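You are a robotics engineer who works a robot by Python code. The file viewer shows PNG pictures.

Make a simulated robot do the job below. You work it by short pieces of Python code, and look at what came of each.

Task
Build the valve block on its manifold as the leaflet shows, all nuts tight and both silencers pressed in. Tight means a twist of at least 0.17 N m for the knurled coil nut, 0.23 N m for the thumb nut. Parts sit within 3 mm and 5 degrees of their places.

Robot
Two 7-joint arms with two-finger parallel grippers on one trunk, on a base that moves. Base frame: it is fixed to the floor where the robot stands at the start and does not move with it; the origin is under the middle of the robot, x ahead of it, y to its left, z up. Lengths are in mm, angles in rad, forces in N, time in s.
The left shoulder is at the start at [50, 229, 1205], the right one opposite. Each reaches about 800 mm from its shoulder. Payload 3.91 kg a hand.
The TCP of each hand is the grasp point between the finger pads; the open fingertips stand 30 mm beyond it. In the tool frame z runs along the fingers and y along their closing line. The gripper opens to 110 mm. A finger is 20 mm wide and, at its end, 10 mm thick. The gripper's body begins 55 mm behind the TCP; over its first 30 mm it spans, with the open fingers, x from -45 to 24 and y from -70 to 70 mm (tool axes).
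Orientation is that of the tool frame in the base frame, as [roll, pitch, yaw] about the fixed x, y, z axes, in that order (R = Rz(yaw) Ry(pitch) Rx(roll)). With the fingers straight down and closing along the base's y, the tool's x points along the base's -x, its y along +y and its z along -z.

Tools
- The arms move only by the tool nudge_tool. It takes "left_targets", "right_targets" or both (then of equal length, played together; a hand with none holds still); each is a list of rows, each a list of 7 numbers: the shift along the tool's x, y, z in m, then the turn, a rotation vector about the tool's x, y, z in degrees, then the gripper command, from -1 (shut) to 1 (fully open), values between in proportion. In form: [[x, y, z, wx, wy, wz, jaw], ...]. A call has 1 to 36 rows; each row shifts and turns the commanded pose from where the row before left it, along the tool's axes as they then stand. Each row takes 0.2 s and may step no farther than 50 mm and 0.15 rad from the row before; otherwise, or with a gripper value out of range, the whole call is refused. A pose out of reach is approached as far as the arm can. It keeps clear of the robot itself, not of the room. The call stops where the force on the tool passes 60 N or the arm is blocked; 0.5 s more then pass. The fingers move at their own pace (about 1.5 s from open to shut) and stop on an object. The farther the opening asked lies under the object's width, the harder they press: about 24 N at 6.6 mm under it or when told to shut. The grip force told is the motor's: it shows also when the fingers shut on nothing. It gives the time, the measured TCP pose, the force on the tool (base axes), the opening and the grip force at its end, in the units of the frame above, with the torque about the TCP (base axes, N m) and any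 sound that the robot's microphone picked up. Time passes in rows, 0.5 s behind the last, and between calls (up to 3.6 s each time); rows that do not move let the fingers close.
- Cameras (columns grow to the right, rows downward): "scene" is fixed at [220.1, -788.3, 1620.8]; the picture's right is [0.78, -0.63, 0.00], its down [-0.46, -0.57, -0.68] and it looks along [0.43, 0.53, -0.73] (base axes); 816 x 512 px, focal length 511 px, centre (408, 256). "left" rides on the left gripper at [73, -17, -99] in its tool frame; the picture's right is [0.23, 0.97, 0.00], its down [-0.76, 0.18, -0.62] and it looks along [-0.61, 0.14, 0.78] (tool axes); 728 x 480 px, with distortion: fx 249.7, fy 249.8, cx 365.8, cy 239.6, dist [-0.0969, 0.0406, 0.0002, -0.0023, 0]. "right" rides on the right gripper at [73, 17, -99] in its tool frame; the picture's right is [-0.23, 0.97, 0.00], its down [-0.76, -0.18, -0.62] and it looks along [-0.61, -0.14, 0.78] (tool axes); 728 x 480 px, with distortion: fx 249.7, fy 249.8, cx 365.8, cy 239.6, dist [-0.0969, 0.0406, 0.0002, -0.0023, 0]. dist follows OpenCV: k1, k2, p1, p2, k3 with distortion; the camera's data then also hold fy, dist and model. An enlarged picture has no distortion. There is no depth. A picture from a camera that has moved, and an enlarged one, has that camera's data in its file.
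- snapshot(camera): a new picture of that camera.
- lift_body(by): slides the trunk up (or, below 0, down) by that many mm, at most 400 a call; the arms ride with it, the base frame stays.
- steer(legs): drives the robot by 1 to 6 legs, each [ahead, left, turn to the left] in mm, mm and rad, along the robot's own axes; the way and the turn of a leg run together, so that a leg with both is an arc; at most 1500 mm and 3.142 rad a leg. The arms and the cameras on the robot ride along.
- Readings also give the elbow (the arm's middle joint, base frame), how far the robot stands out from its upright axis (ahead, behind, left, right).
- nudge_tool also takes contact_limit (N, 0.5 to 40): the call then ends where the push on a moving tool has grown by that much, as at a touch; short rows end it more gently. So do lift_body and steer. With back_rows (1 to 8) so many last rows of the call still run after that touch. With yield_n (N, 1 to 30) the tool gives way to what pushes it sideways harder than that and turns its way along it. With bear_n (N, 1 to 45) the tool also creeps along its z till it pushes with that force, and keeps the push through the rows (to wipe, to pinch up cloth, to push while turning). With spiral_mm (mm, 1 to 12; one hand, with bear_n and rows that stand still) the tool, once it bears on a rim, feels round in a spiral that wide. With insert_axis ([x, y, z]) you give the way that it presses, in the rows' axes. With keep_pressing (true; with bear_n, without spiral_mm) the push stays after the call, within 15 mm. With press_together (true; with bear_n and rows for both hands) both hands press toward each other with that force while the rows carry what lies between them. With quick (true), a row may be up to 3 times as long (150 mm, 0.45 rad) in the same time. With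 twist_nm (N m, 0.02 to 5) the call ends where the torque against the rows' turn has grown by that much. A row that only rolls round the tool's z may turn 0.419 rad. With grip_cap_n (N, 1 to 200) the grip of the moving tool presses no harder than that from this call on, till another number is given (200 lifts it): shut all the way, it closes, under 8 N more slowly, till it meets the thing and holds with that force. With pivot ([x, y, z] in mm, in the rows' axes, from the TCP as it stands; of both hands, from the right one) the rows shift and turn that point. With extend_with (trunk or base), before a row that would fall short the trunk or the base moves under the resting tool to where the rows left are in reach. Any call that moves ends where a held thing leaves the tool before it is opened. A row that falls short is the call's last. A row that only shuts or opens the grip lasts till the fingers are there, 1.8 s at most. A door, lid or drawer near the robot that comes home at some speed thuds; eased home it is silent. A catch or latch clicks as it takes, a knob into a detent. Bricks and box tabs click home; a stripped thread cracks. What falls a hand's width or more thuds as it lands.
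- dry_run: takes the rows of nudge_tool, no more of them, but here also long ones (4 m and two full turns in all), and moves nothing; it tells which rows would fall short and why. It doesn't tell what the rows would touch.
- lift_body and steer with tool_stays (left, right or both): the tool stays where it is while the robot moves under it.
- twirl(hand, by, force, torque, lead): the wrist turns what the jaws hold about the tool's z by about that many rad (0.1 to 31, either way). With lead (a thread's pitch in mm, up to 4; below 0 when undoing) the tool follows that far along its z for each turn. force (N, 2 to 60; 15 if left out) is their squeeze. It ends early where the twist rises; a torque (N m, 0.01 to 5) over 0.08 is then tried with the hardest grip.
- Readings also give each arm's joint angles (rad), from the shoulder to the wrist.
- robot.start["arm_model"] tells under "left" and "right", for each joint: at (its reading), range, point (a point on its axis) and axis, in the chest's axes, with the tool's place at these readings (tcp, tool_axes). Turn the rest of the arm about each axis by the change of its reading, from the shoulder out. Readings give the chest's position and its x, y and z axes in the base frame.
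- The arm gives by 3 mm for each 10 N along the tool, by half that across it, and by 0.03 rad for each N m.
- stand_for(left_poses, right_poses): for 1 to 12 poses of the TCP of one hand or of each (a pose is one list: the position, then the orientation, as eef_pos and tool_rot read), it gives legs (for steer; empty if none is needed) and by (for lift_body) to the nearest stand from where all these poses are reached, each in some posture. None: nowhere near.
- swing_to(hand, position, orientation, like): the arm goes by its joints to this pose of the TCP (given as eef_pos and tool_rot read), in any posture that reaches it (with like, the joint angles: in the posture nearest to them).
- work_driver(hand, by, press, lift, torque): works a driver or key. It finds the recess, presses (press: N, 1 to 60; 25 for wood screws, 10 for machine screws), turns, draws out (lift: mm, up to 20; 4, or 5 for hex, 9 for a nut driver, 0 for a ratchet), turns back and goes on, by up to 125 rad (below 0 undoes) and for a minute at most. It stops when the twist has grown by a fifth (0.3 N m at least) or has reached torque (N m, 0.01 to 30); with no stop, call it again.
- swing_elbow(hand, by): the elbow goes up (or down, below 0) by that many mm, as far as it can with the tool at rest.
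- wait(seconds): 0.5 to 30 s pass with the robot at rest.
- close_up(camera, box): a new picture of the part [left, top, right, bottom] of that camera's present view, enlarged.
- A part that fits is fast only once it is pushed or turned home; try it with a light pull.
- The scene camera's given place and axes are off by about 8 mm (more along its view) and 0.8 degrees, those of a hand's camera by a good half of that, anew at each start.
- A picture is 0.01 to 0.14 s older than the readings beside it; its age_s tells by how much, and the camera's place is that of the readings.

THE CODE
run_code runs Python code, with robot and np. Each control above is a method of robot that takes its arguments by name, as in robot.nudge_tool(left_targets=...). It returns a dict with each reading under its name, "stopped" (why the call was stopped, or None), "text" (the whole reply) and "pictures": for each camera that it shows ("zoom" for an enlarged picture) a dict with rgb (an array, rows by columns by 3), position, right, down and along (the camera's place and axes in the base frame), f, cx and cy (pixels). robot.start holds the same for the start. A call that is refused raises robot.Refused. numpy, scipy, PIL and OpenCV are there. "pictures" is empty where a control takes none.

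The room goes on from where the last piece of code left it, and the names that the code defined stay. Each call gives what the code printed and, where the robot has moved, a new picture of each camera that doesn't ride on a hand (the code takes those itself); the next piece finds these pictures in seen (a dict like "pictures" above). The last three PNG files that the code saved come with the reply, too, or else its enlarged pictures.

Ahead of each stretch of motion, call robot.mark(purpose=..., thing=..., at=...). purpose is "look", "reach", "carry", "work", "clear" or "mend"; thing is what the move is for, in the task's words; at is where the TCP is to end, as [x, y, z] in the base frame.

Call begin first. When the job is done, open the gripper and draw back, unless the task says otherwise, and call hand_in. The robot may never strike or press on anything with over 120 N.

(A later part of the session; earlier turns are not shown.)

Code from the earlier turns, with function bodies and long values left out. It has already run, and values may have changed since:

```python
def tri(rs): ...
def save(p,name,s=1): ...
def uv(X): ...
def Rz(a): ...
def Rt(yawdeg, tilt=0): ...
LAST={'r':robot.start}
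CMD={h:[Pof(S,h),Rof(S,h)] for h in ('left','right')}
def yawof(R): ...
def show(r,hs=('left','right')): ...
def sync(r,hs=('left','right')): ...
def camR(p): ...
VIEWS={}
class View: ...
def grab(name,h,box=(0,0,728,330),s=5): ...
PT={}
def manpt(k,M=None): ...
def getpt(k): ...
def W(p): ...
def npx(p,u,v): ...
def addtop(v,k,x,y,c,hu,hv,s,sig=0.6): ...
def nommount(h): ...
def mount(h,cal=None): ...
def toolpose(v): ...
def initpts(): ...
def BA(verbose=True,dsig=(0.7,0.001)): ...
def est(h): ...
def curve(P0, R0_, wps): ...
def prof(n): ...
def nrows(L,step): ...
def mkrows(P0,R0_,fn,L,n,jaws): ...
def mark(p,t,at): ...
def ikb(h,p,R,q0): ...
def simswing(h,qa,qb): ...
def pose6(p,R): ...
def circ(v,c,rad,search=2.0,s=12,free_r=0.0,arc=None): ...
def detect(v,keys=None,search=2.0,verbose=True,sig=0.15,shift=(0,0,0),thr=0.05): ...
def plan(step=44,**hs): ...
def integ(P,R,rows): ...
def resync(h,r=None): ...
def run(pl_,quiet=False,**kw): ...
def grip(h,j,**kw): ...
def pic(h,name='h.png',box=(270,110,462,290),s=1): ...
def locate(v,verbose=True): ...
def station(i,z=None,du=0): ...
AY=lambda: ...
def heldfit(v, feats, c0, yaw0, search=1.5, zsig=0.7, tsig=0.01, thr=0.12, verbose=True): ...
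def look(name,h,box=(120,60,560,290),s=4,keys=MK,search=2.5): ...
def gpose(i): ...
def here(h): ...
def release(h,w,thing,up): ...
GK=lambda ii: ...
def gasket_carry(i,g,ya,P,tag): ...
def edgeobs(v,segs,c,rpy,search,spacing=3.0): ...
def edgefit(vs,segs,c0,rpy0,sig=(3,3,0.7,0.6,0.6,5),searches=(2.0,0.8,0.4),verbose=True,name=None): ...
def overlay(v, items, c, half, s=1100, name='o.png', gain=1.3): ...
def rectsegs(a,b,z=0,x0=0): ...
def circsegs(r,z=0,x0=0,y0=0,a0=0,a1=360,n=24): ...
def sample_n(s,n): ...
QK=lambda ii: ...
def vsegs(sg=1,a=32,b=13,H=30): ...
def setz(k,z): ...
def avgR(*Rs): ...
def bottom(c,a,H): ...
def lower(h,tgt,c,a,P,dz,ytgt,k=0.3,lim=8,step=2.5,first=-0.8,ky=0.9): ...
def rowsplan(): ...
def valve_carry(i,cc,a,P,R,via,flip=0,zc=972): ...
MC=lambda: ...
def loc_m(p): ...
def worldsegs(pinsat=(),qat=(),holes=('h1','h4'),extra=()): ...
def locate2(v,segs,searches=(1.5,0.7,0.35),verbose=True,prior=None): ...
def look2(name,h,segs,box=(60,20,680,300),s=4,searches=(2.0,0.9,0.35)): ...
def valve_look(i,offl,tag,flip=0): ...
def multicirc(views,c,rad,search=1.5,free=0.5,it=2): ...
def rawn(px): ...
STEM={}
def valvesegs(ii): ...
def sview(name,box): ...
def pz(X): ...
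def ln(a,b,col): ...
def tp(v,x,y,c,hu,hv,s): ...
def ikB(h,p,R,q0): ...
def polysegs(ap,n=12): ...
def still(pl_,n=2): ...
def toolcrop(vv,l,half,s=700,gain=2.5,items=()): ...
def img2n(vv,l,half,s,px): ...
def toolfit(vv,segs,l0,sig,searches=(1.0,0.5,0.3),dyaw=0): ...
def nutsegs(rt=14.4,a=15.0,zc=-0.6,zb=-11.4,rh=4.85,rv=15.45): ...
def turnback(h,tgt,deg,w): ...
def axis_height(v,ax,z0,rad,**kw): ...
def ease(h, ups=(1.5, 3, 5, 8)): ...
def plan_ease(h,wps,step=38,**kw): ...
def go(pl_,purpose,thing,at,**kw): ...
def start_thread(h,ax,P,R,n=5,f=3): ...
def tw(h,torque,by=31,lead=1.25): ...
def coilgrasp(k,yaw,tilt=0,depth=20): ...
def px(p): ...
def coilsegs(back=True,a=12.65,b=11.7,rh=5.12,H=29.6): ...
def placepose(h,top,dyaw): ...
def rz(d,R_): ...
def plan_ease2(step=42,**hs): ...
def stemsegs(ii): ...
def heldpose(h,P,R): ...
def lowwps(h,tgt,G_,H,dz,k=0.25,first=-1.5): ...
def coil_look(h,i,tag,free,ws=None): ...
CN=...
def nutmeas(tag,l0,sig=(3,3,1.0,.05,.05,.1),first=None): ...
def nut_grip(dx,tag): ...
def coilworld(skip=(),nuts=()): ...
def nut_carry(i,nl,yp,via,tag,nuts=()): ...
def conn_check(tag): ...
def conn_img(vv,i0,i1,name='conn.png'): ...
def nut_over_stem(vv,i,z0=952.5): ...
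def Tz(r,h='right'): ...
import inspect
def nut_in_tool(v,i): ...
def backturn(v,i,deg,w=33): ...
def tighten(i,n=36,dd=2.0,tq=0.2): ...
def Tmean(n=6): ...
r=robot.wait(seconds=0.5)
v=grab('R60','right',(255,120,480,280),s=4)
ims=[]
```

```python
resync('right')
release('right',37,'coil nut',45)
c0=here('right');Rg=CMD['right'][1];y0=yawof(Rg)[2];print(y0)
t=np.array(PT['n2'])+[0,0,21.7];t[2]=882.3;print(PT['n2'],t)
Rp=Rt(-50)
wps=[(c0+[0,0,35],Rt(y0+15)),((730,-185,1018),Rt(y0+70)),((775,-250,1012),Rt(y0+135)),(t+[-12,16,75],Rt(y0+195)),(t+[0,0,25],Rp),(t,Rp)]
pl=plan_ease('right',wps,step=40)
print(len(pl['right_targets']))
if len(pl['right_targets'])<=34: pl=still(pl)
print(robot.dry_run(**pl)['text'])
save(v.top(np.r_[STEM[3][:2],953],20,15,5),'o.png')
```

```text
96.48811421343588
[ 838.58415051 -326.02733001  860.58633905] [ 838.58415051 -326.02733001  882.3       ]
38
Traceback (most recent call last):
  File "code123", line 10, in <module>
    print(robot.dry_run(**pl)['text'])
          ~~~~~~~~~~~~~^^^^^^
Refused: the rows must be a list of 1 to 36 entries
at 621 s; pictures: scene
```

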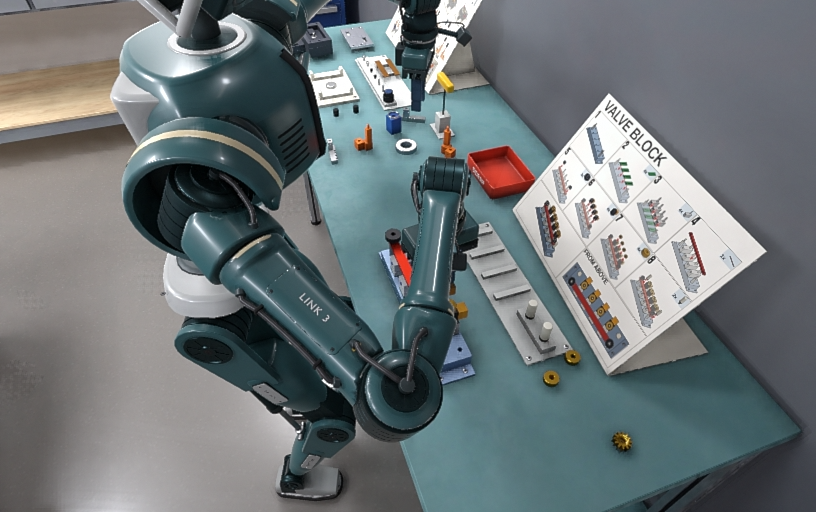

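```python
Rp=Rt(-75)
wps=[(c0+[0,0,35],Rt(y0+20)),((730,-185,1018),Rt(y0+65)),((775,-250,1012),Rt(y0+115)),(t+[-12,16,75],Rt(y0+168)),(t+[0,0,25],Rp),(t,Rp)]
pl=plan_ease('right',wps,step=40)
print(len(pl['right_targets']))
if len(pl['right_targets'])<=34: pl=still(pl)
r=go(pl,'reach','coil nut',t)
v,P,R,nl,c,a=nutmeas('R61',(0,0,-21.7),first=2.5)
print(nl,c,a)
overlay(v,[(CN,c,a)],c,(30,22),s=900,gain=1.2)
s=robot.snapshot(camera='right');save(s['pictures']['right'],'r.png')
```

```text
35
35 every row is in reach
t 628.0 stopped: None
  right uv [ 838.1 -328.4  880.6] rpy [ 3.000e-02  1.700e-01 -7.509e+01] w 36.7 g 0.0 F [-0.3  0.1 -0.6] T [ 0.02 -0.02 -0.01] q [ 1.19  0.78 -1.41  1.39 -1.81  1.41 -1.5 ]
  > right joints allow a turn about the tool's z of: [4.538, -1.396]
  > stops so far: 1
  cmd [ 838.58 -326.03  882.3 ] [  0.   0. -75.]
edgefit [ 839.08 -325.95  862.09] [ -0.    -0.   -75.06] n 35 inl 34 med 0.03
  in tool [ -0.93   0.85 -21.23] rp [-0. -0.] dyaw -0.0
[ -0.92509935   0.84634522 -21.23158388] [ 839.07970644 -325.94505904  862.09263432] [-7.75424183e-04 -7.44443318e-04 -7.50599607e+01]
at 628 s; pictures: scene, o.png, r.png
```

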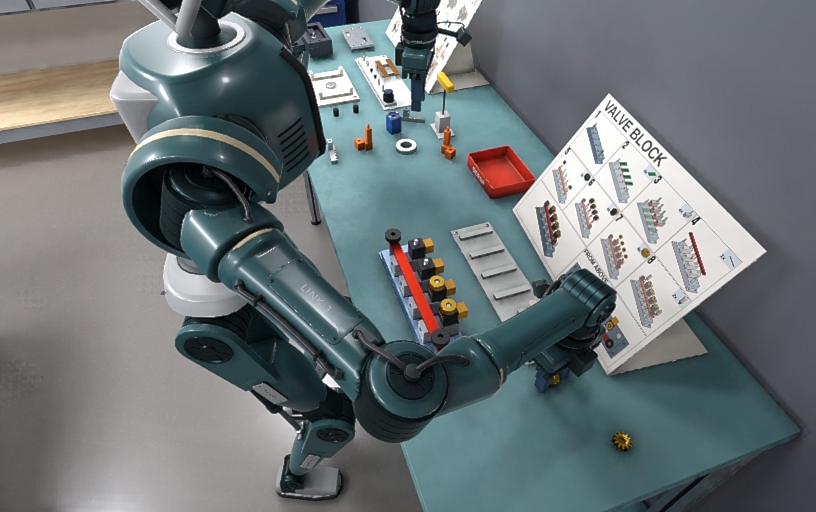

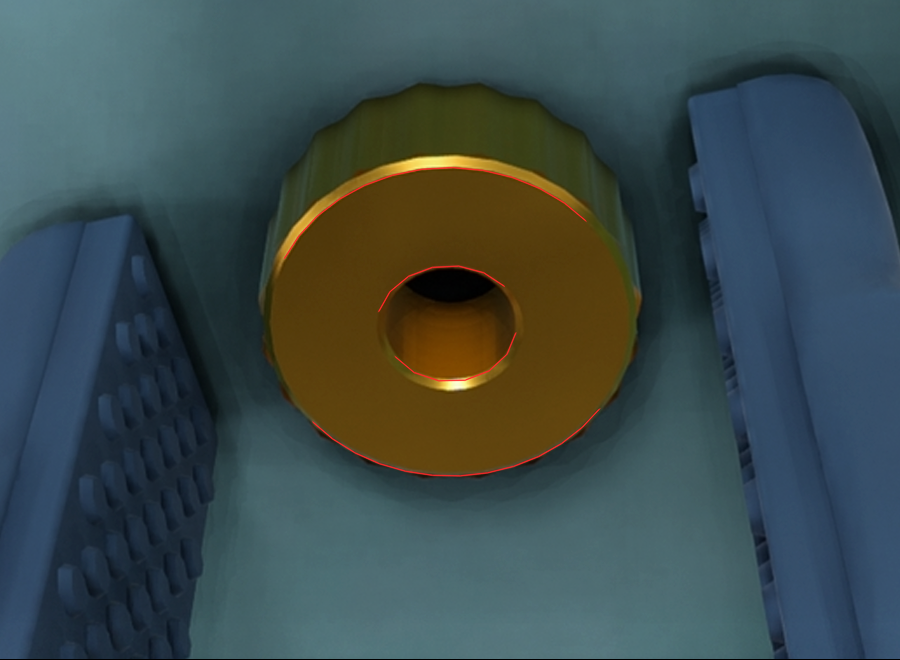

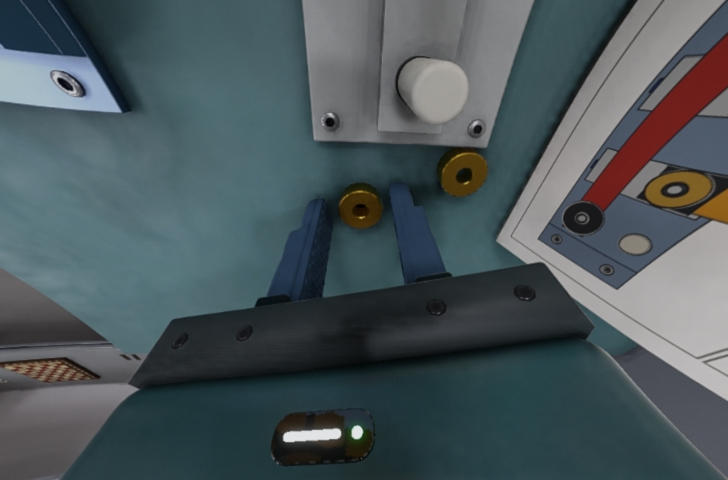

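```python
vw=grab('R62','right',(290,0,540,240),s=4)
nl=nut_grip(-0.93,'R63');print(nl)
save(vw.top(np.r_[865,-285,860.7],55,55,8),'o.png')
```

```text
w 23.7 24.7
edgefit [ 837.7  -326.21  862.14] [ -0.    -0.   -75.09] n 33 inl 33 med 0.037
  in tool [ -0.75  -0.12 -21.29] rp [-0. -0.] dyaw -0.0
[ -0.75477967  -0.11589592 -21.28785935]
at 629 s; pictures: scene, o.png
```

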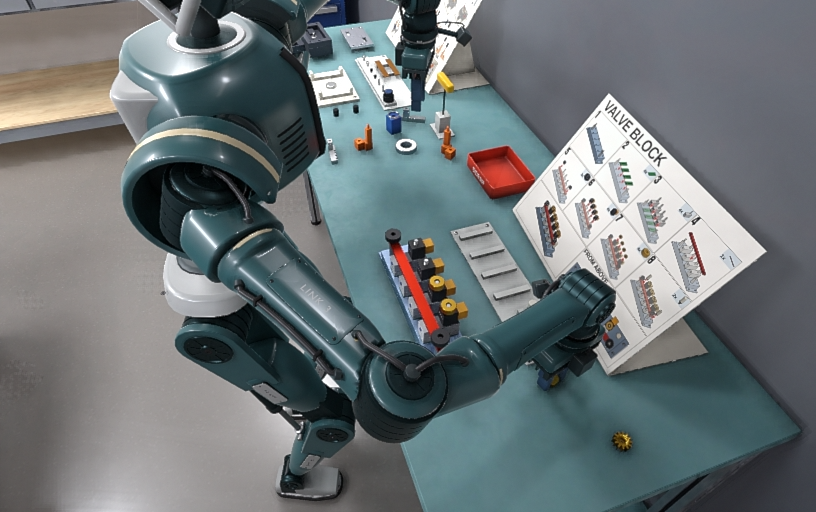

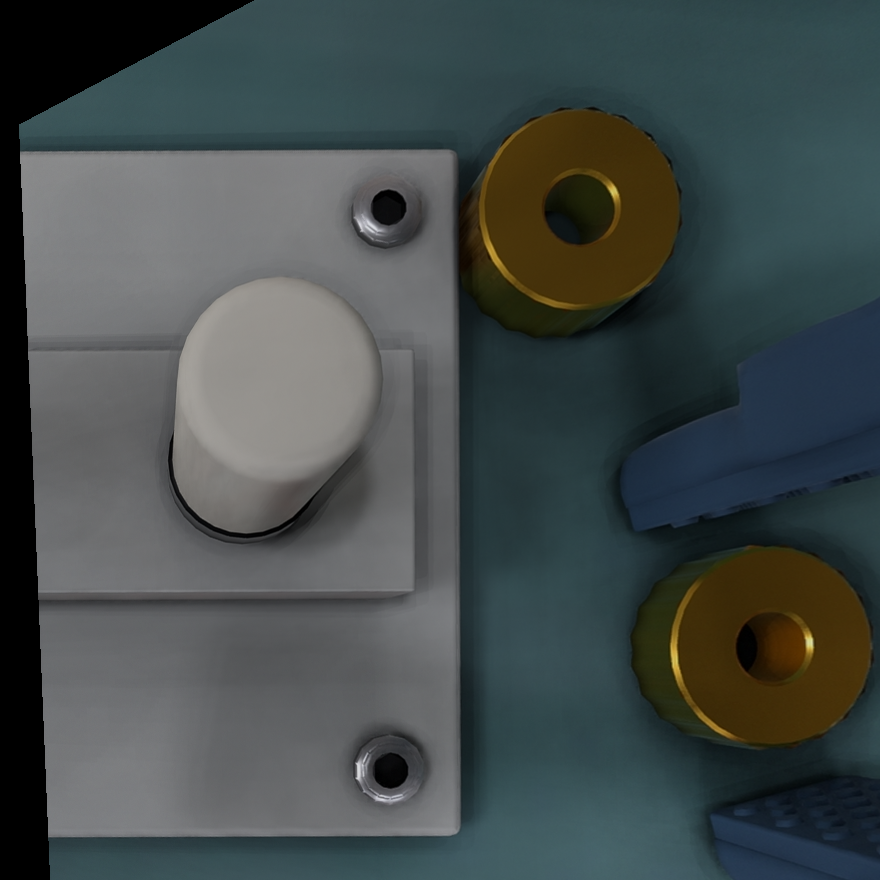

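```python
nl=np.array([-0.7,-0.13,-21.4])
v,P,R,c,a,nl2=nut_carry(2,nl,30,[((800,-295,985),0.25),((745,-200,1012),0.65)],'R64',nuts=(3,4))
print(nl2,c,a,uv(P))
```

```text
26 every row is in reach
t 634.1 stopped: None
  right uv [702.6 -92.8 986.8] rpy [ 0.03  0.06 29.66] w 23.7 g 23.9 F [-0.3  0.1 -0.7] T [ 0.   -0.01  0.03] q [ 1.33  0.61 -1.44  2.21 -1.74  1.68 -2.37]
  > right joints allow a turn about the tool's z of: [5.411, -0.524]
  > stops so far: 1
  cmd [702.97 -93.58 985.9 ] [ 0.08  0.14 30.  ]
loc2 R64 n 308 inl 244 med 0.043 d [-0.57 -0.32 -0.3 ] [ 1.7 -1.8 -0.4] tool [702.36 -93.75 985.55] [ 0.16 -0.07 29.76] -cmd [-0.61 -0.17 -0.35]
shift seen [-0.03  0.03  0.  ] (np.float64(11.95329322512668), 0.5129979451746974, 1.1197866346850889)
edgefit [702.14 -94.1  963.55] [ 0.    0.   29.76] n 33 inl 31 med 0.004
  in tool [ -0.36  -0.2  -22.  ] rp [0. 0.] dyaw -0.0
corr [  0.29   0.06 -12.79]
[ -0.3587098   -0.19737201 -21.99636101] [702.14248483 -94.10074264 963.54922218] [9.01716298e-04 1.44129761e-03 2.97619200e+01] [702.35590432 -93.75134237 985.54558319]
at 634 s; pictures: scene, o.png
```

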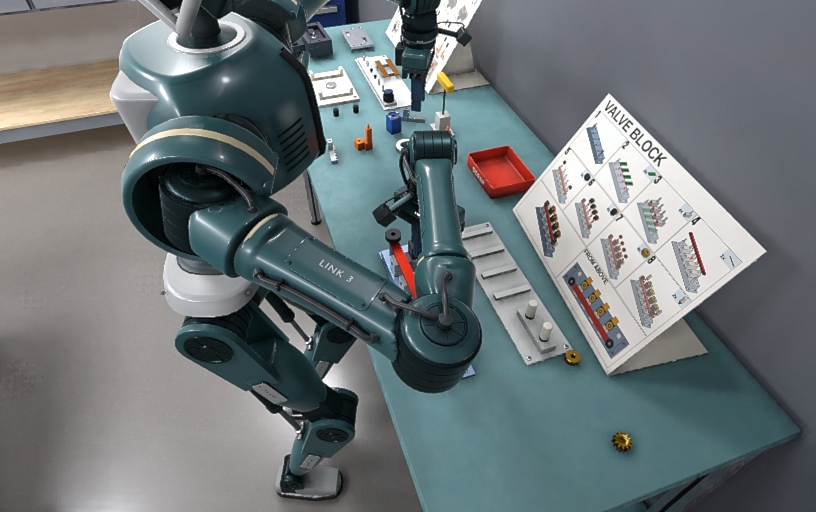

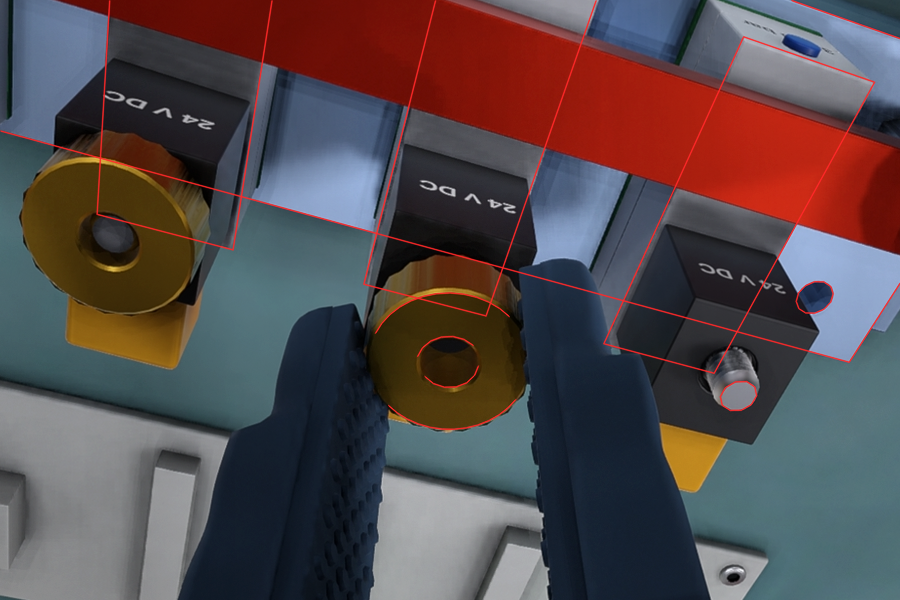

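```python
nl=np.array([-0.6,-0.13,-21.55])
c=uv(P)+Rz(np.radians(yawof(R)[2]))@nl;print(c,STEM[2]-c)
mark('carry','coil nut',[STEM[2][0],STEM[2][1],980])
r=lower('right',STEM[2],c,[0,0,0],P,-10,0,k=0.25,lim=4,step=2.0,first=-0.6)
def after_touch(i,nuts,tag,nl):
    ws=coilworld((i,),nuts)
    v,P,R=look2(tag,'right',ws,box=(40,10,700,300))
    vb=grab(tag+'b','right',(295,150,440,250),s=5);vb.d=v.d.copy()
    y_=yawof(R)[2];res=circ(vb,uv(P)+Rz(np.radians(y_))@nl,12.0,2.0);l0=Rz(-np.radians(y_))@(res[0]-uv(P));print('shift seen',(l0-nl).round(2),res[1:])
    c=uv(P)+Rz(np.radians(y_))@nl;print(c,STEM[i]-c)
    overlay(v,[(CN,c,[0,0,y_]),(ws,MC(),(0,0,AY()))],c+[0,0,-20],(75,50),s=900,gain=1.2)
    return v,P,R,c
v,P,R,c=after_touch(2,(3,4),'R65',nl)
```

```text
[701.89957861 -94.16203306 963.99558319] [  0.52859097   0.12126837 -13.23269797]
shift [0.38 0.08]
t 636.2 stopped: stopped in row 8 (right hand): the force on the tool changed by as much as was asked; the commanded pose now lies on the row's line, as far along as the tool got
  right uv [702.8 -92.9 979.4] rpy [ 0.03  0.06 29.66] w 23.7 g 23.8 F [-0.5 -0.7  0.6] T [0.02 0.01 0.01] q [ 1.32  0.61 -1.45  2.2  -1.76  1.67 -2.37]
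  > right joints allow a turn about the tool's z of: [5.411, -0.524]
  > stops so far: 1
  > stopped in row 8 (right hand): the force on the tool changed by as much as was asked; the commanded pose now lies on the row's line, as far along as the tool got
  cmd [703.2  -92.75 979.64] [1.000e-02 0.000e+00 2.967e+01]
loc2 R65 n 298 inl 240 med 0.036 d [-0.7  -1.59 -0.27] [ 2.3 -1.   1.2] tool [702.89 -93.81 979.67] [ 0.11 -0.14 29.74] -cmd [-0.31 -1.07  0.03]
shift seen [-0.1  0.   0. ] (np.float64(11.93842840908892), 0.49436892286076206, 1.2029546650929452)
[702.43422702 -94.22200856 958.11824953] [-6.05744895e-03  1.81243870e-01 -7.35536431e+00]
at 636 s; pictures: scene, o.png
```

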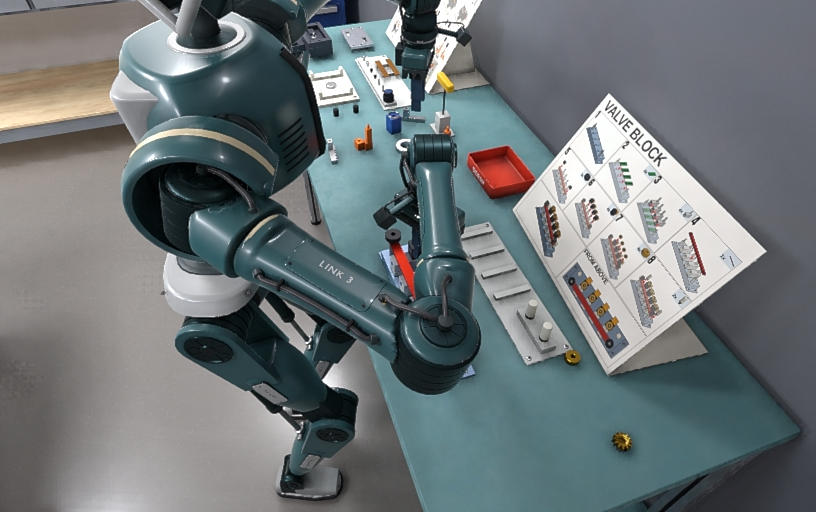

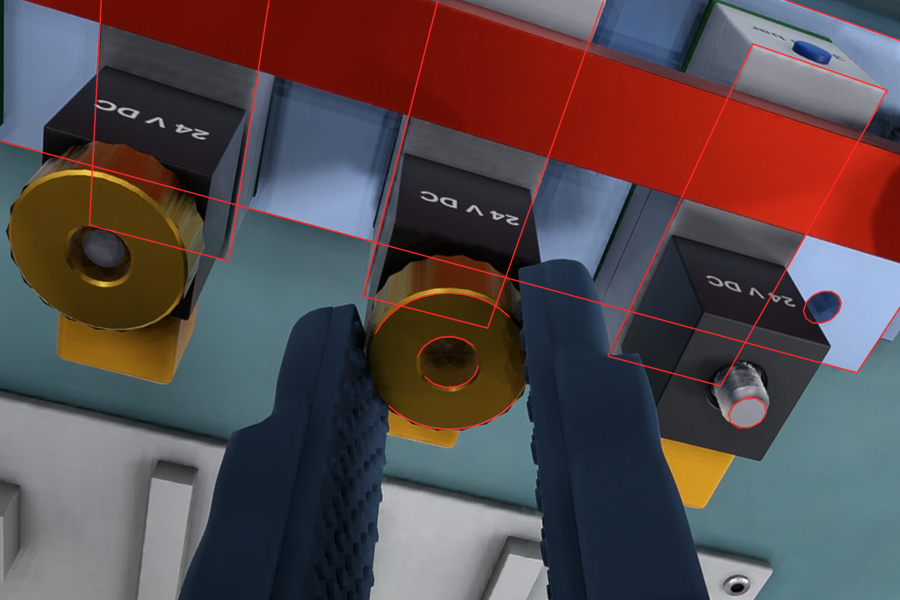

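```python
mark('work','coil nut',[STEM[2][0],STEM[2][1],975])
r=start_thread('right',(STEM[2]+uv(P))/2,P,R,n=13)
resync('right')
v=grab('R66','right',(295,150,440,250),s=5)
save(v.top(np.r_[STEM[2][:2],957],30,25,10),'o.png')
```

```text
t 639.8 stopped: None
  right uv [703.5 -93.2 978.1] rpy [ 2.600e-01 -6.000e-02  9.738e+01] w 23.7 g 23.9 F [-1.7  2.3 -0.1] T [ 0.02 -0.02  0.03] q [ 0.93  0.5  -1.05  2.2  -1.95  2.01  2.63]
  > right joints allow a turn about the tool's z of: [0.349, -5.76]
  > stops so far: 1
at 640 s; pictures: scene, o.png
```

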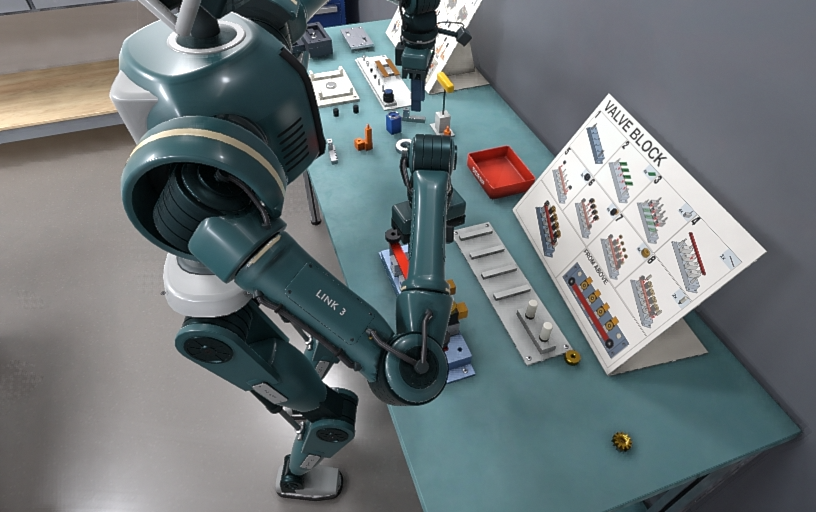

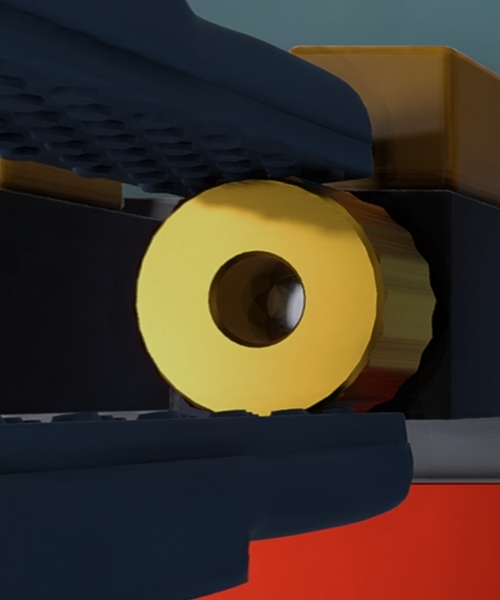

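```python
r=tw('right',0.25)
v=grab('R67','right',(295,150,440,250),s=5)
print(nut_over_stem(v,2))
print(nut_in_tool(v,2)[3])
save(v.top(np.r_[STEM[2][:2],953],30,25,10),'o.png')
```

```text
t 705.5 stopped: None
  right uv [702.7 -94.5 974.2] rpy [ 0.15 -1.03 96.12] w 38.2 g 0.1 F [-0.9 -1.4 -0.4] T [-0.01  0.02 -0.02] q [ 0.96  0.54 -1.1   2.2  -1.93  1.94  2.65]
  > stops so far: 1
  > fingers rolled: 18.85
  > strokes: 7
((np.float64(953.42), array([ 0.01, -0.  ]), np.float64(11.83), 2.65), (np.float64(953.36), array([ 0.01, -0.  ]), np.float64(4.77), 2.99), array([-1.12, -0.76,  0.  ]), np.float64(2.97), 3.87)
[ -0.09  -0.94 -21.75]
at 706 s; pictures: scene, o.png
```

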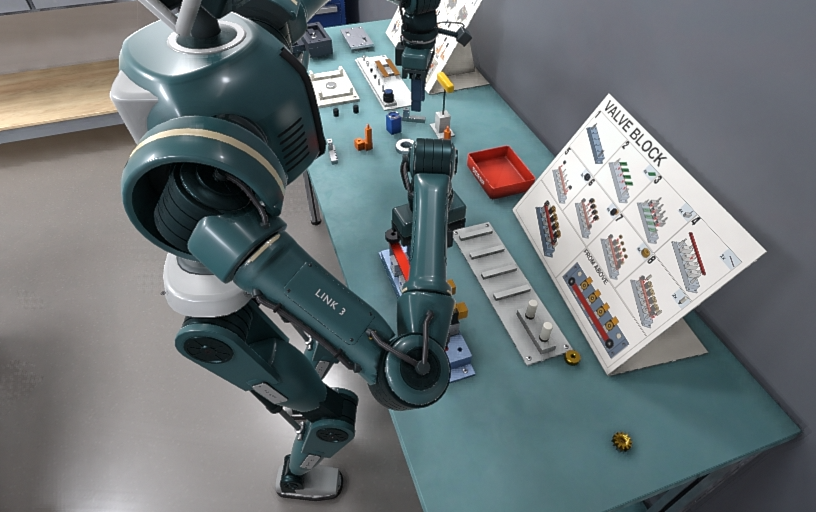

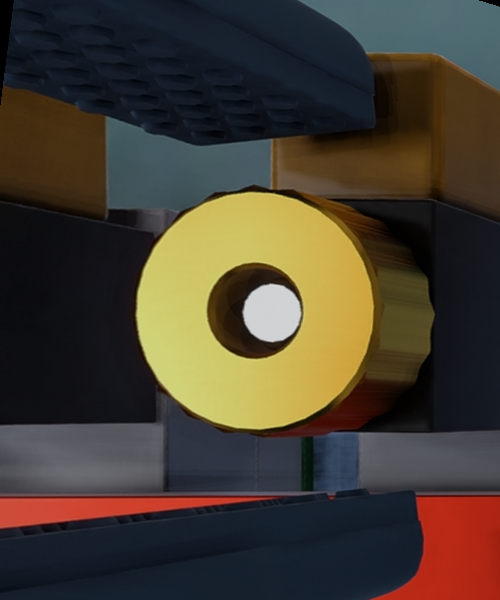

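```python
pl,t=backturn(v,2,130);print(t,here('right'))
r=go(pl,'work','coil nut',t)
r=grip('right',-1,quiet=True);print('w',r['right_width'],r['right_grip_force'],'Tz',Tz(r),r['right_ft_force'])
va=grab('R68a','right',(295,150,440,250),s=5)
r=run({'right_targets':[[0,0,0,0,0,5,-1]]*11+[[0,0,0,0,0,1.8,-1]]*23+[[0,0,0,0,0,0,-1]]*2},twist_nm=0.25)
print(r['right_wrist_torque'])
v=grab('R68','right',(295,150,440,250),s=5)
print(nut_over_stem(v,2))
def knurl(keys,i):
    ims=[]
    for k in keys:
        vv=VIEWS[k];ax=circ(vv,STEM[i],2.96,2.0)[0]
        im=np.array(vv.top(np.r_[ax[:2],ax[2]-8.3],17,17,12));ims.append((255*(im/255.)**0.6).astype(np.uint8))
    save(np.hstack(ims),'o.png')
knurl(['R68a','R68'],2)
```

```text
[701.99423907 -94.95365769 976.00517022] [702.06623907 -94.20165769 973.357715  ]
20 every row is in reach
t 709.8 stopped: None
  right uv [703.4 -93.9 978. ] rpy [ 1.5000e-01 -1.1000e-01 -1.3347e+02] w 33.0 g 0.0 F [-0.1  0.2  0.4] T [ 0.    0.   -0.01] q [ 1.32  0.61 -1.46  2.2  -1.76  1.66  0.48]
  > right joints allow a turn about the tool's z of: [2.618, -3.491]
  > stops so far: 1
  cmd [701.99 -94.95 976.01] [   0.      0.   -133.78]
w 23.8 23.8 Tz -0.02 [-1.1, 0.8, 1.0]
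t 718.7 stopped: stopped in row 26 (right hand): the torque grew by the amount asked; the commanded pose is now the measured one
  right uv [701.4 -93.2 977. ] rpy [3.0000e-02 2.3000e-01 1.4666e+02] w 23.8 g 23.8 F [ 0.1  0.5 -0.1] T [-0.01 -0.   -0.05] q [ 1.25  0.6  -1.39  2.21 -1.79  1.72  1.86]
  > right joints allow a turn about the tool's z of: [1.222, -4.887]
  > stops so far: 1
  > stopped in row 26 (right hand): the torque grew by the amount asked; the commanded pose is now the measured one
  cmd [702.57 -93.2  976.88] [8.0000e-02 2.3000e-01 1.4671e+02]
[-0.01, 0.0, -0.05]
((np.float64(953.25), array([0.01, 0.01]), np.float64(11.92), 0.29), (np.float64(953.13), array([0.01, 0.01]), np.float64(4.87), 0.61), array([2.1 , 0.38, 0.  ]), np.float64(2.98), 0.68)
at 719 s; pictures: scene, o.png
```

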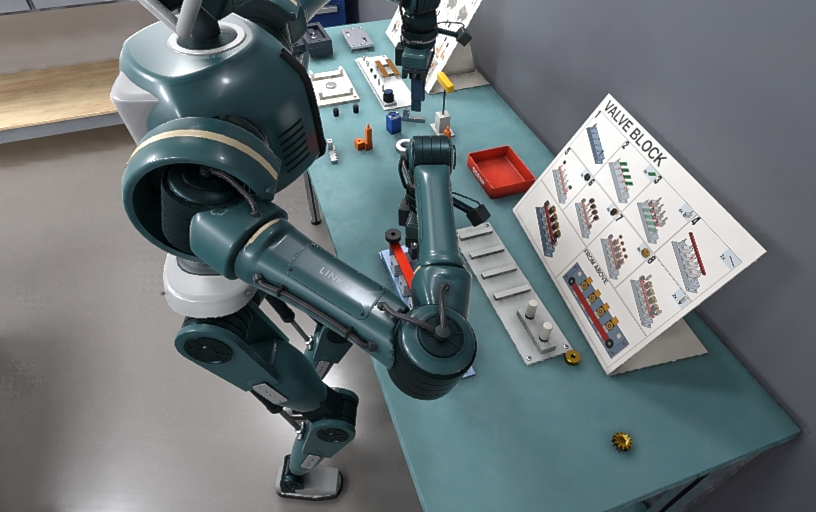

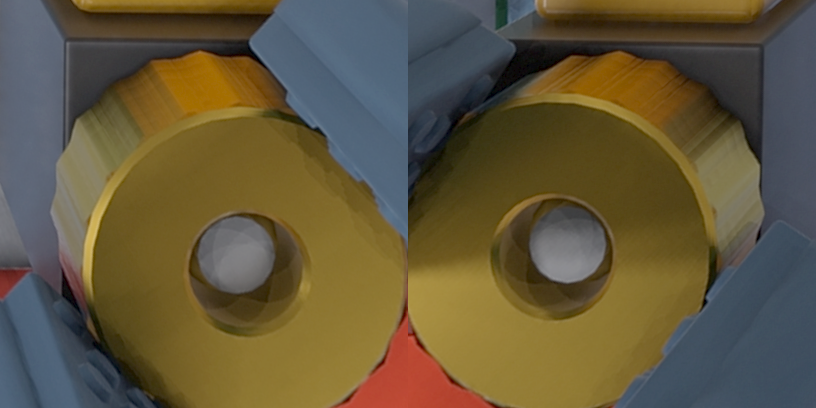

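```python
r=run({'right_targets':[[0,0,0,0,0,1.5,-1]]*4+[[0,0,0,0,0,0,-1]]*1})
print(r['right_wrist_torque'])
v=grab('R69','right',(295,150,440,250),s=5)
knurl(['R68','R69'],2)
```

```text
t 719.7 stopped: None
  right uv [701.2 -93.1 977. ] rpy [3.0000e-02 1.1000e-01 1.4116e+02] w 23.9 g 23.9 F [-0.4  0.5 -0.3] T [ 0.02 -0.02  0.25] q [ 1.25  0.6  -1.38  2.21 -1.79  1.73  1.96]
  > right joints allow a turn about the tool's z of: [1.047, -4.887]
  > stops so far: 1
  cmd [702.57 -93.2  976.88] [5.0000e-02 2.4000e-01 1.4071e+02]
[0.01, -0.02, 0.25]
at 720 s; pictures: scene, o.png
```

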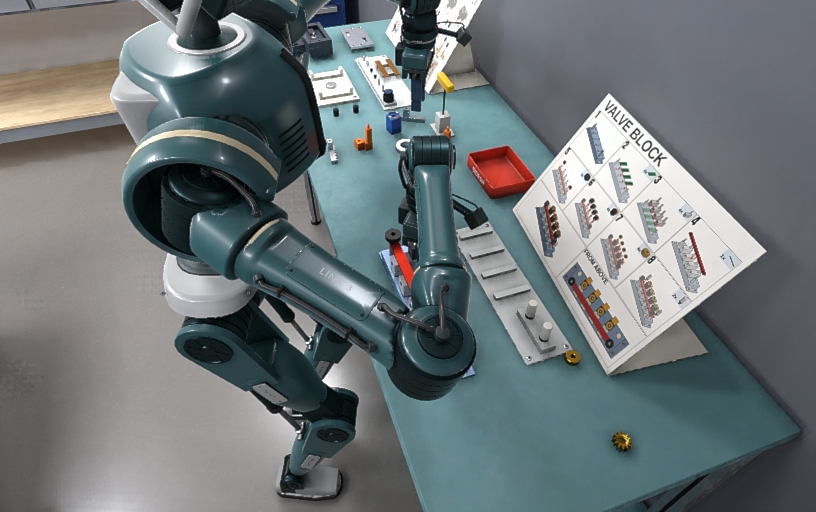

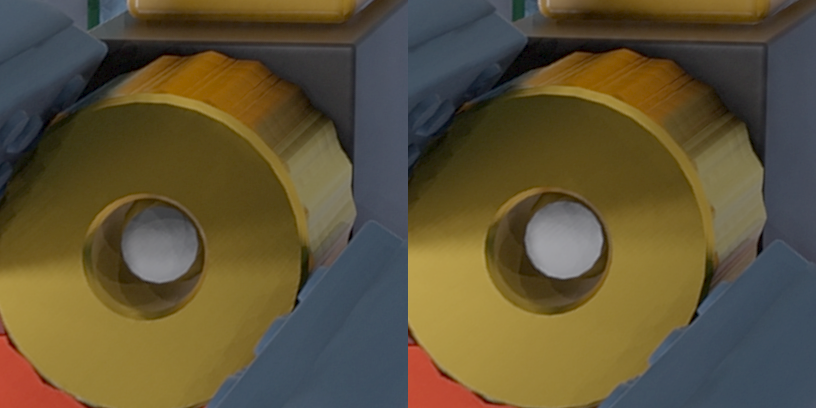

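```python
print([m for m in dir(vw) if not m.startswith('_')])
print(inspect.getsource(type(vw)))
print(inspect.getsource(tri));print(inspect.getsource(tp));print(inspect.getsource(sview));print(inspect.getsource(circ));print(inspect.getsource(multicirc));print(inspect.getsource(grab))
print(list(VIEWS.keys()))
```

```text
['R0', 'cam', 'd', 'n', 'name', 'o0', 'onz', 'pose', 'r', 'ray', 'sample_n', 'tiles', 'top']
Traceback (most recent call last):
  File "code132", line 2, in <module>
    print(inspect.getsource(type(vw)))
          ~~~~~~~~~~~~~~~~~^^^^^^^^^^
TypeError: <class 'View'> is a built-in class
at 720 s; pictures: none, as the robot has not moved
```

```python
vS=VIEWS['S']
def spx(x,y): return np.array([(x+.5-408)/511.,(y+.5-256)/511.])
BL=uv(vS.onz(spx(513,210),852));BR=uv(vS.onz(spx(609,374),852));print(BL,BR)
# top corners: same coordinate along the bottom edge as the bottom corners
e=(BL-BR);e/=np.linalg.norm(e)
for B,px in ((BL,(609,94)),(BR,(766,251))):
    o,d=vS.ray(spx(*px));o=uv(o);d=uv(d)
    s_=((B-o)@e)/(d@e);T=o+s_*d;print(T,np.degrees(np.arctan2(T[2]-B[2],np.hypot(*(T-B)[:2]))),np.linalg.norm(T-B))
# n1 from R62 relative to n2
z=862.1
r2=circ(vw,[839.08,-325.95,z],12.0,2.0);r1=circ(vw,[893,-302,z],12.0,2.5)
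print(r2,r1,r1[0]-r2[0],PT['n1']-PT['n2'])
ims=[np.array(VIEWS[k].top([880,-290,856],45,45,6)) for k in ['R62','S']]
save(np.hstack(ims),'o.png')
```

```text
[970.4774669   68.75218229 852.        ] [ 936.23237158 -348.32615374  852.        ]
[1119.34016427   56.52949696 1111.94692633] 60.118633846871425 299.8031040755864
[1084.24205876 -360.47880088 1111.1771932 ] 60.187419869079676 298.70951074260637
(array([ 839.13702232, -325.96443349,  862.1       ]), np.float64(12.031464117239059), 0.33620832624511066, 0.7509386802130662) (array([ 893.43325611, -302.14971385,  862.1       ]), np.float64(11.99927208039275), 0.5170590045442252, 0.7520389545934608) [54.29623379 23.81471964  0.        ] [54.32553439 23.88351517  0.0826952 ]
at 720 s; pictures: o.png
```

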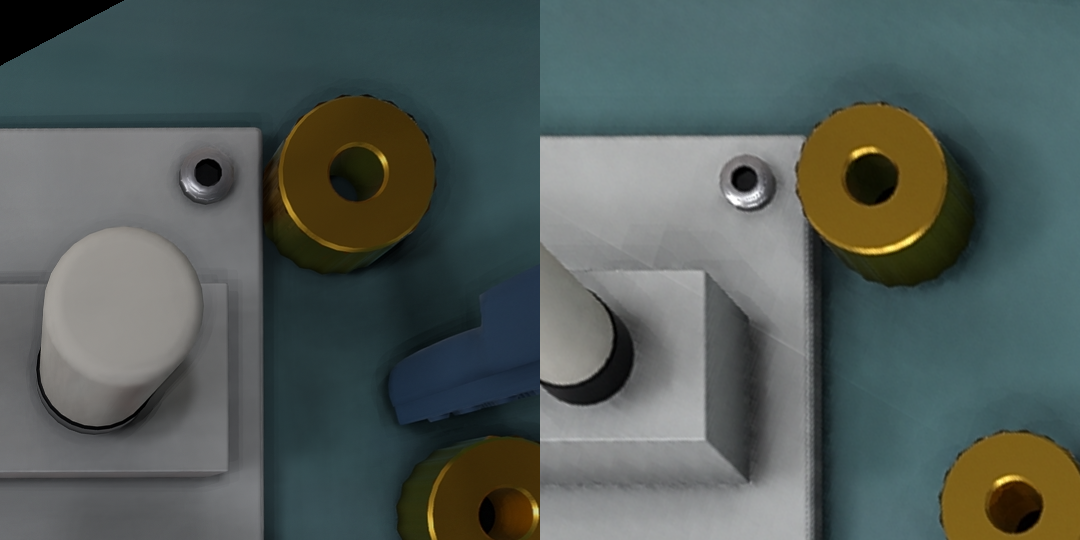

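```python
resync('right')
release('right',37,'coil nut',45)
c0=here('right');Rg=CMD['right'][1];y0=yawof(Rg)[2];print(y0)
t=np.array([893.0,-302.4,882.8])
Rp=Rt(-87)
wps=[(c0+[0,0,35],Rt(y0+10)),((745,-135,1020),Rt(y0+40)),((820,-225,1012),Rt(y0+85)),(t+[-10,4,90],Rt(y0+125)),(t+[0,0,35],Rp),(t,Rp)]
pl=plan_ease('right',wps,step=40)
print(len(pl['right_targets']))
if len(pl['right_targets'])<=34: pl=still(pl)
# path check
Pp,Rr=CMD['right']
for k in range(len(pl['right_targets'])):
    q=integ(Pp,Rr,pl['right_targets'][:k+1]);print(uv(q[0]).round(0),yawof(q[1])[2].round(0),end=' | ')
print(robot.dry_run(**pl)['text'])
save(v.top(np.r_[STEM[2][:2],953],20,15,5),'o.png')
```

```text
141.2237156998355
27
[702. -93. 979.] 141.0 | [702. -93. 982.] 141.0 | [702. -93. 987.] 141.0 | [702. -93. 995.] 141.0 | [702. -93. 998.] 142.0 | [ 702.  -93. 1005.] 146.0 | [ 702.  -93. 1013.] 152.0 | [ 707.  -97. 1016.] 159.0 | [ 717. -107. 1018.] 166.0 | [ 731. -120. 1019.] 173.0 | [ 743. -133. 1020.] -180.0 | [ 755. -146. 1020.] -173.0 | [ 766. -159. 1019.] -166.0 | [ 778. -174. 1018.] -158.0 | [ 790. -189. 1017.] -151.0 | [ 802. -204. 1015.] -144.0 | [ 814. -218. 1013.] -137.0 | [ 826. -232. 1011.] -130.0 | [ 837. -247. 1008.] -123.0 | [ 849. -261. 1003.] -116.0 | [ 860. -276.  997.] -109.0 | [ 871. -288.  988.] -102.0 | [ 882. -298.  975.] -95.0 | [ 891. -302.  942.] -88.0 | [ 893. -302.  909.] -87.0 | [ 893. -302.  889.] -87.0 | [ 893. -302.  883.] -87.0 | [ 893. -302.  883.] -87.0 | [ 893. -302.  883.] -87.0 | every row is in reach
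at 721 s; pictures: scene, o.png
```

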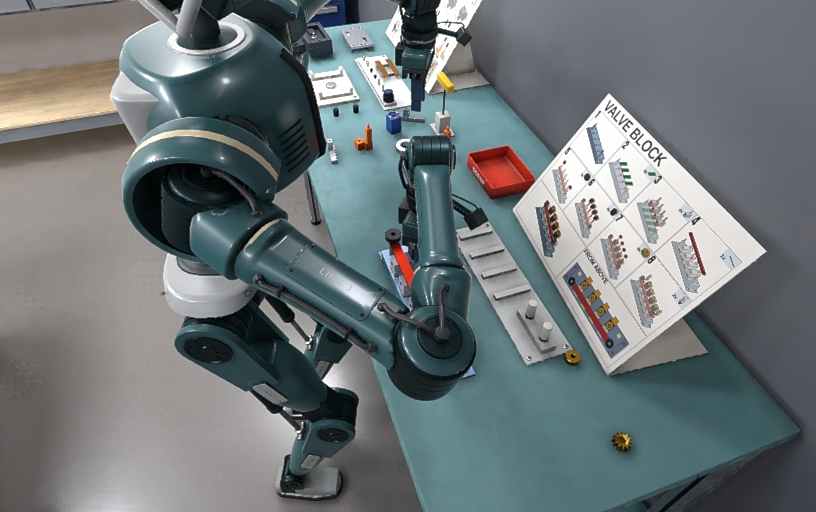

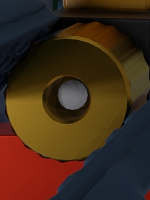

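```python
pl=still(plan_ease('right',wps,step=28))
r=go(pl,'reach','coil nut',t)
v,P,R,nl,c,a=nutmeas('R70',(0,0,-22.1),first=2.5)
print(nl,c,a)
vw2=grab('R71','right',(150,0,460,240),s=4)
overlay(v,[(CN,c,a)],c,(30,22),s=900,gain=1.2)
s=robot.snapshot(camera='right');save(s['pictures']['right'],'r.png')
```

```text
Traceback (most recent call last):
  File "code136", line 2, in <module>
    r=go(pl,'reach','coil nut',t)
  File "code80", line 11, in go
    dr=robot.dry_run(**pl_)['text'];print(len(list(pl_.values())[0]),dr)
       ~~~~~~~~~~~~~^^^^^^^
Refused: the rows must be a list of 1 to 36 entries
at 721 s; pictures: none, as the robot has not moved
```

```python
pl=plan_ease('right',wps,step=40)
rows=pl['right_targets']
def halve(rw): 
    h_=[x/2 for x in rw[:6]]+[rw[6]];return [h_,list(h_)]
rows=rows[:-4]+sum([halve(x) for x in rows[-4:]],[])
pl=still({'right_targets':rows})
q=integ(*CMD['right'],pl['right_targets']);print(uv(q[0]),yawof(q[1]))
assert np.linalg.norm(uv(q[0])-t)<0.6
r=go(pl,'reach','coil nut',t)
v,P,R,nl,c,a=nutmeas('R70',(0,0,-22.1),first=2.5)
print(nl,c,a)
vw2=grab('R71','right',(150,0,460,240),s=4)
overlay(v,[(CN,c,a)],c,(30,22),s=900,gain=1.2)
s=robot.snapshot(camera='right');save(s['pictures']['right'],'r.png')
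```

```text
[ 893.10498423 -302.13611832  882.8       ] [  0.   0. -87.]
33 every row is in reach
t 727.2 stopped: None
  right uv [ 891.6 -302.7  883.2] rpy [  0.15  -0.23 -87.52] w 36.6 g 0.1 F [0.3 0.4 0.7] T [0.   0.   0.01] q [ 1.26  0.58 -1.47  1.14 -1.78  1.4  -1.33]
  > right joints allow a turn about the tool's z of: [4.363, -1.571]
  > stops so far: 1
  cmd [ 893.1  -302.14  882.8 ] [  0.   0. -87.]
edgefit [ 893.11 -303.08  860.64] [  0.    0.  -87.5] n 33 inl 31 med 0.002
  in tool [ -1.92   0.9  -22.03] rp [0. 0.] dyaw 0.0
[ -1.91597718   0.89791583 -22.02772644] [ 893.11353315 -303.07811427  860.63540206] [ 3.22640370e-04  4.83521111e-04 -8.74998947e+01]
at 727 s; pictures: scene, o.png, r.png
```

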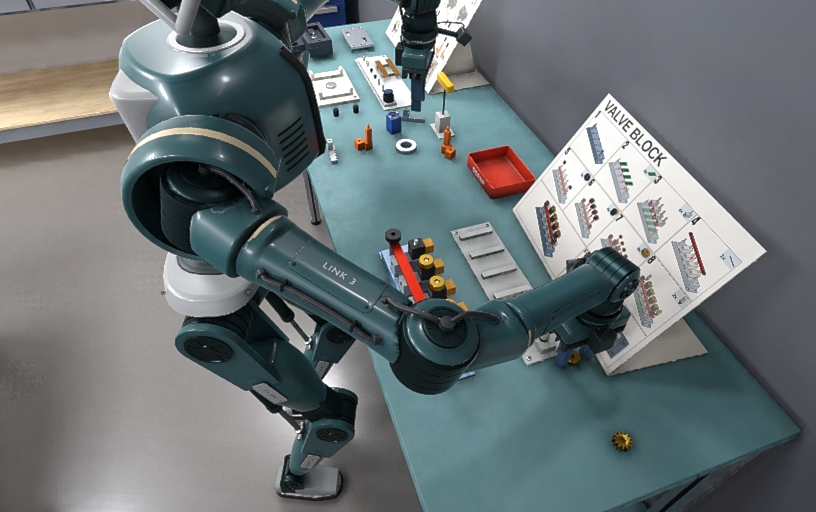

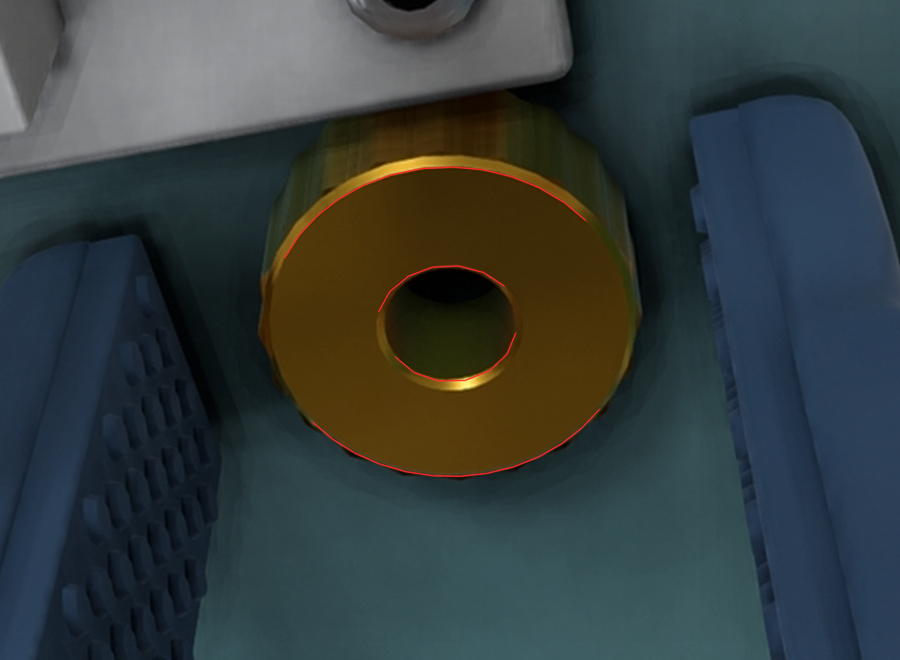

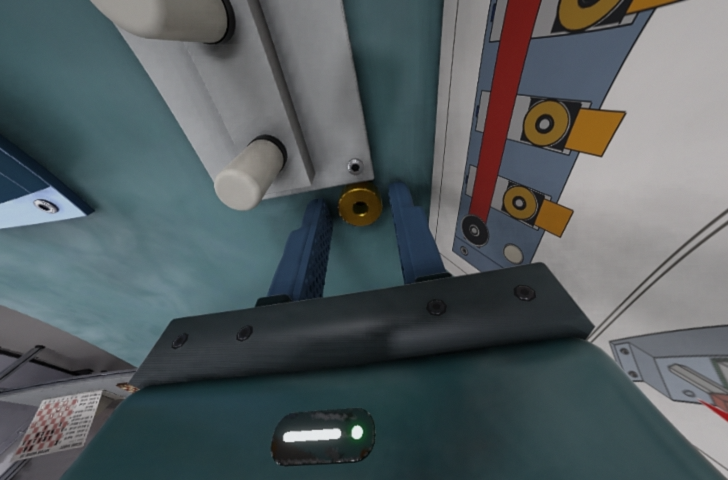

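```python
vw2=grab('R71','right',(90,0,400,240),s=4)
nl=nut_grip(-2.3,'R72');print(nl)
vv=VIEWS['R72'];save(vv.top(np.r_[893,-302,860.7],25,25,10),'o.png')
```

```text
w 24.1 24.7
edgefit [ 891.44 -302.1   859.9 ] [  0.     0.   -87.59] n 33 inl 33 med 0.007
  in tool [ -0.07  -0.13 -22.36] rp [0. 0.] dyaw 0.0
[ -0.06507352  -0.13455344 -22.36143321]
at 728 s; pictures: scene, o.png
```

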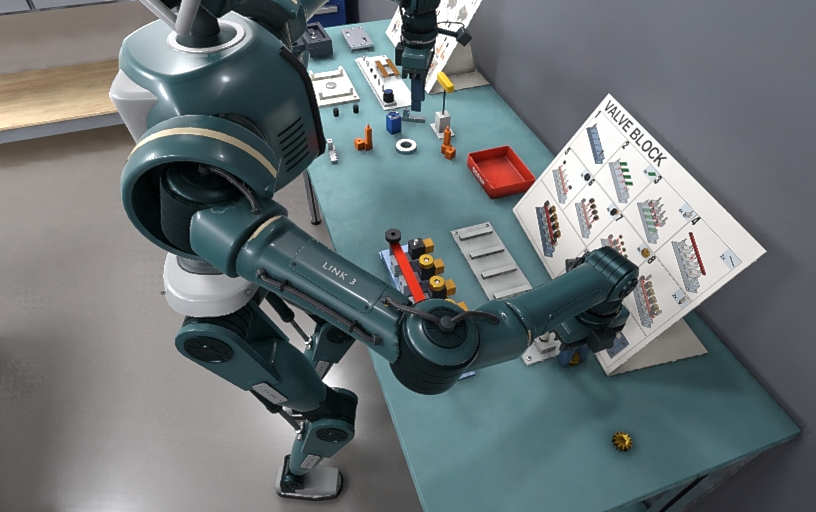

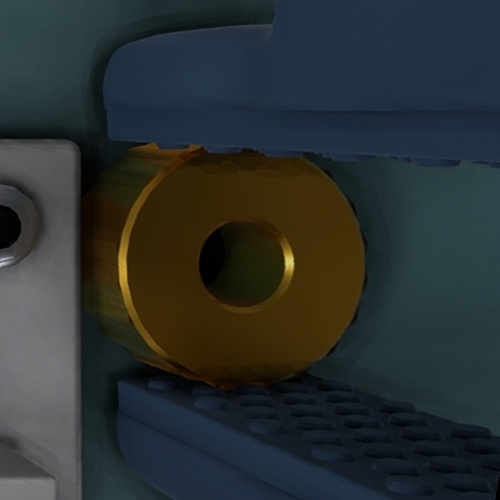

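```python
nl=np.array([-0.05,-0.13,-22.3])
def nut_carry2(i,nl,yp,via,tag,nuts=(),up=(0,0,60)):
    Rg=CMD['right'][1];yg=yawof(Rg)[2];Rp=rz(yp-yg,Rg)
    t=np.array([STEM[i][0],STEM[i][1],950.5+2.5+11.5])-Rz(np.radians(yp))@nl;c0=here('right')
    wps=[(c0+up,Rg)]+[(p,rz((yp-yg)*f,Rg)) for p,f in via]+[(t+[3,-8,20],Rp),(t,Rp)]
    r=go(still(plan_ease('right',wps,step=40)),'carry','coil nut',t-[0,0,7])
    return after_touch(i,nuts,tag,nl)
v,P,R,c=nut_carry2(1,nl,40,[((865,-280,995),0.2),((770,-150,1018),0.65)],'R73',nuts=(2,3,4),up=(0,-4,60))
print(uv(P))
```

```text
29 every row is in reach
t 733.8 stopped: None
  right uv [700.8 -45.4 988. ] rpy [ 0.61  0.   40.32] w 24.1 g 24.1 F [0.1 0.3 0.2] T [ 0.01 -0.03 -0.02] q [ 1.41  0.45 -1.52  2.16 -1.7   1.62 -2.42]
  > right joints allow a turn about the tool's z of: [5.411, -0.524]
  > stops so far: 1
  cmd [702.09 -42.39 986.8 ] [ 0.13 -0.15 40.  ]
loc2 R73 n 226 inl 168 med 0.047 d [-0.9  -1.73 -0.3 ] [ 1.2 -1.9  0. ] tool [701.   -44.78 987.48] [ 0.58 -0.2  40.39] -cmd [-1.09 -2.39  0.68]
shift seen [-0.01  0.13  0.  ] (np.float64(12.007968759623324), 0.5034896523135075, 0.812521492410563)
[701.04674934 -44.90938719 965.1806344 ] [  1.08928175   2.38719885 -14.78476625]
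[701.00058599 -44.77797583 987.4806344 ]
at 734 s; pictures: scene, o.png
```

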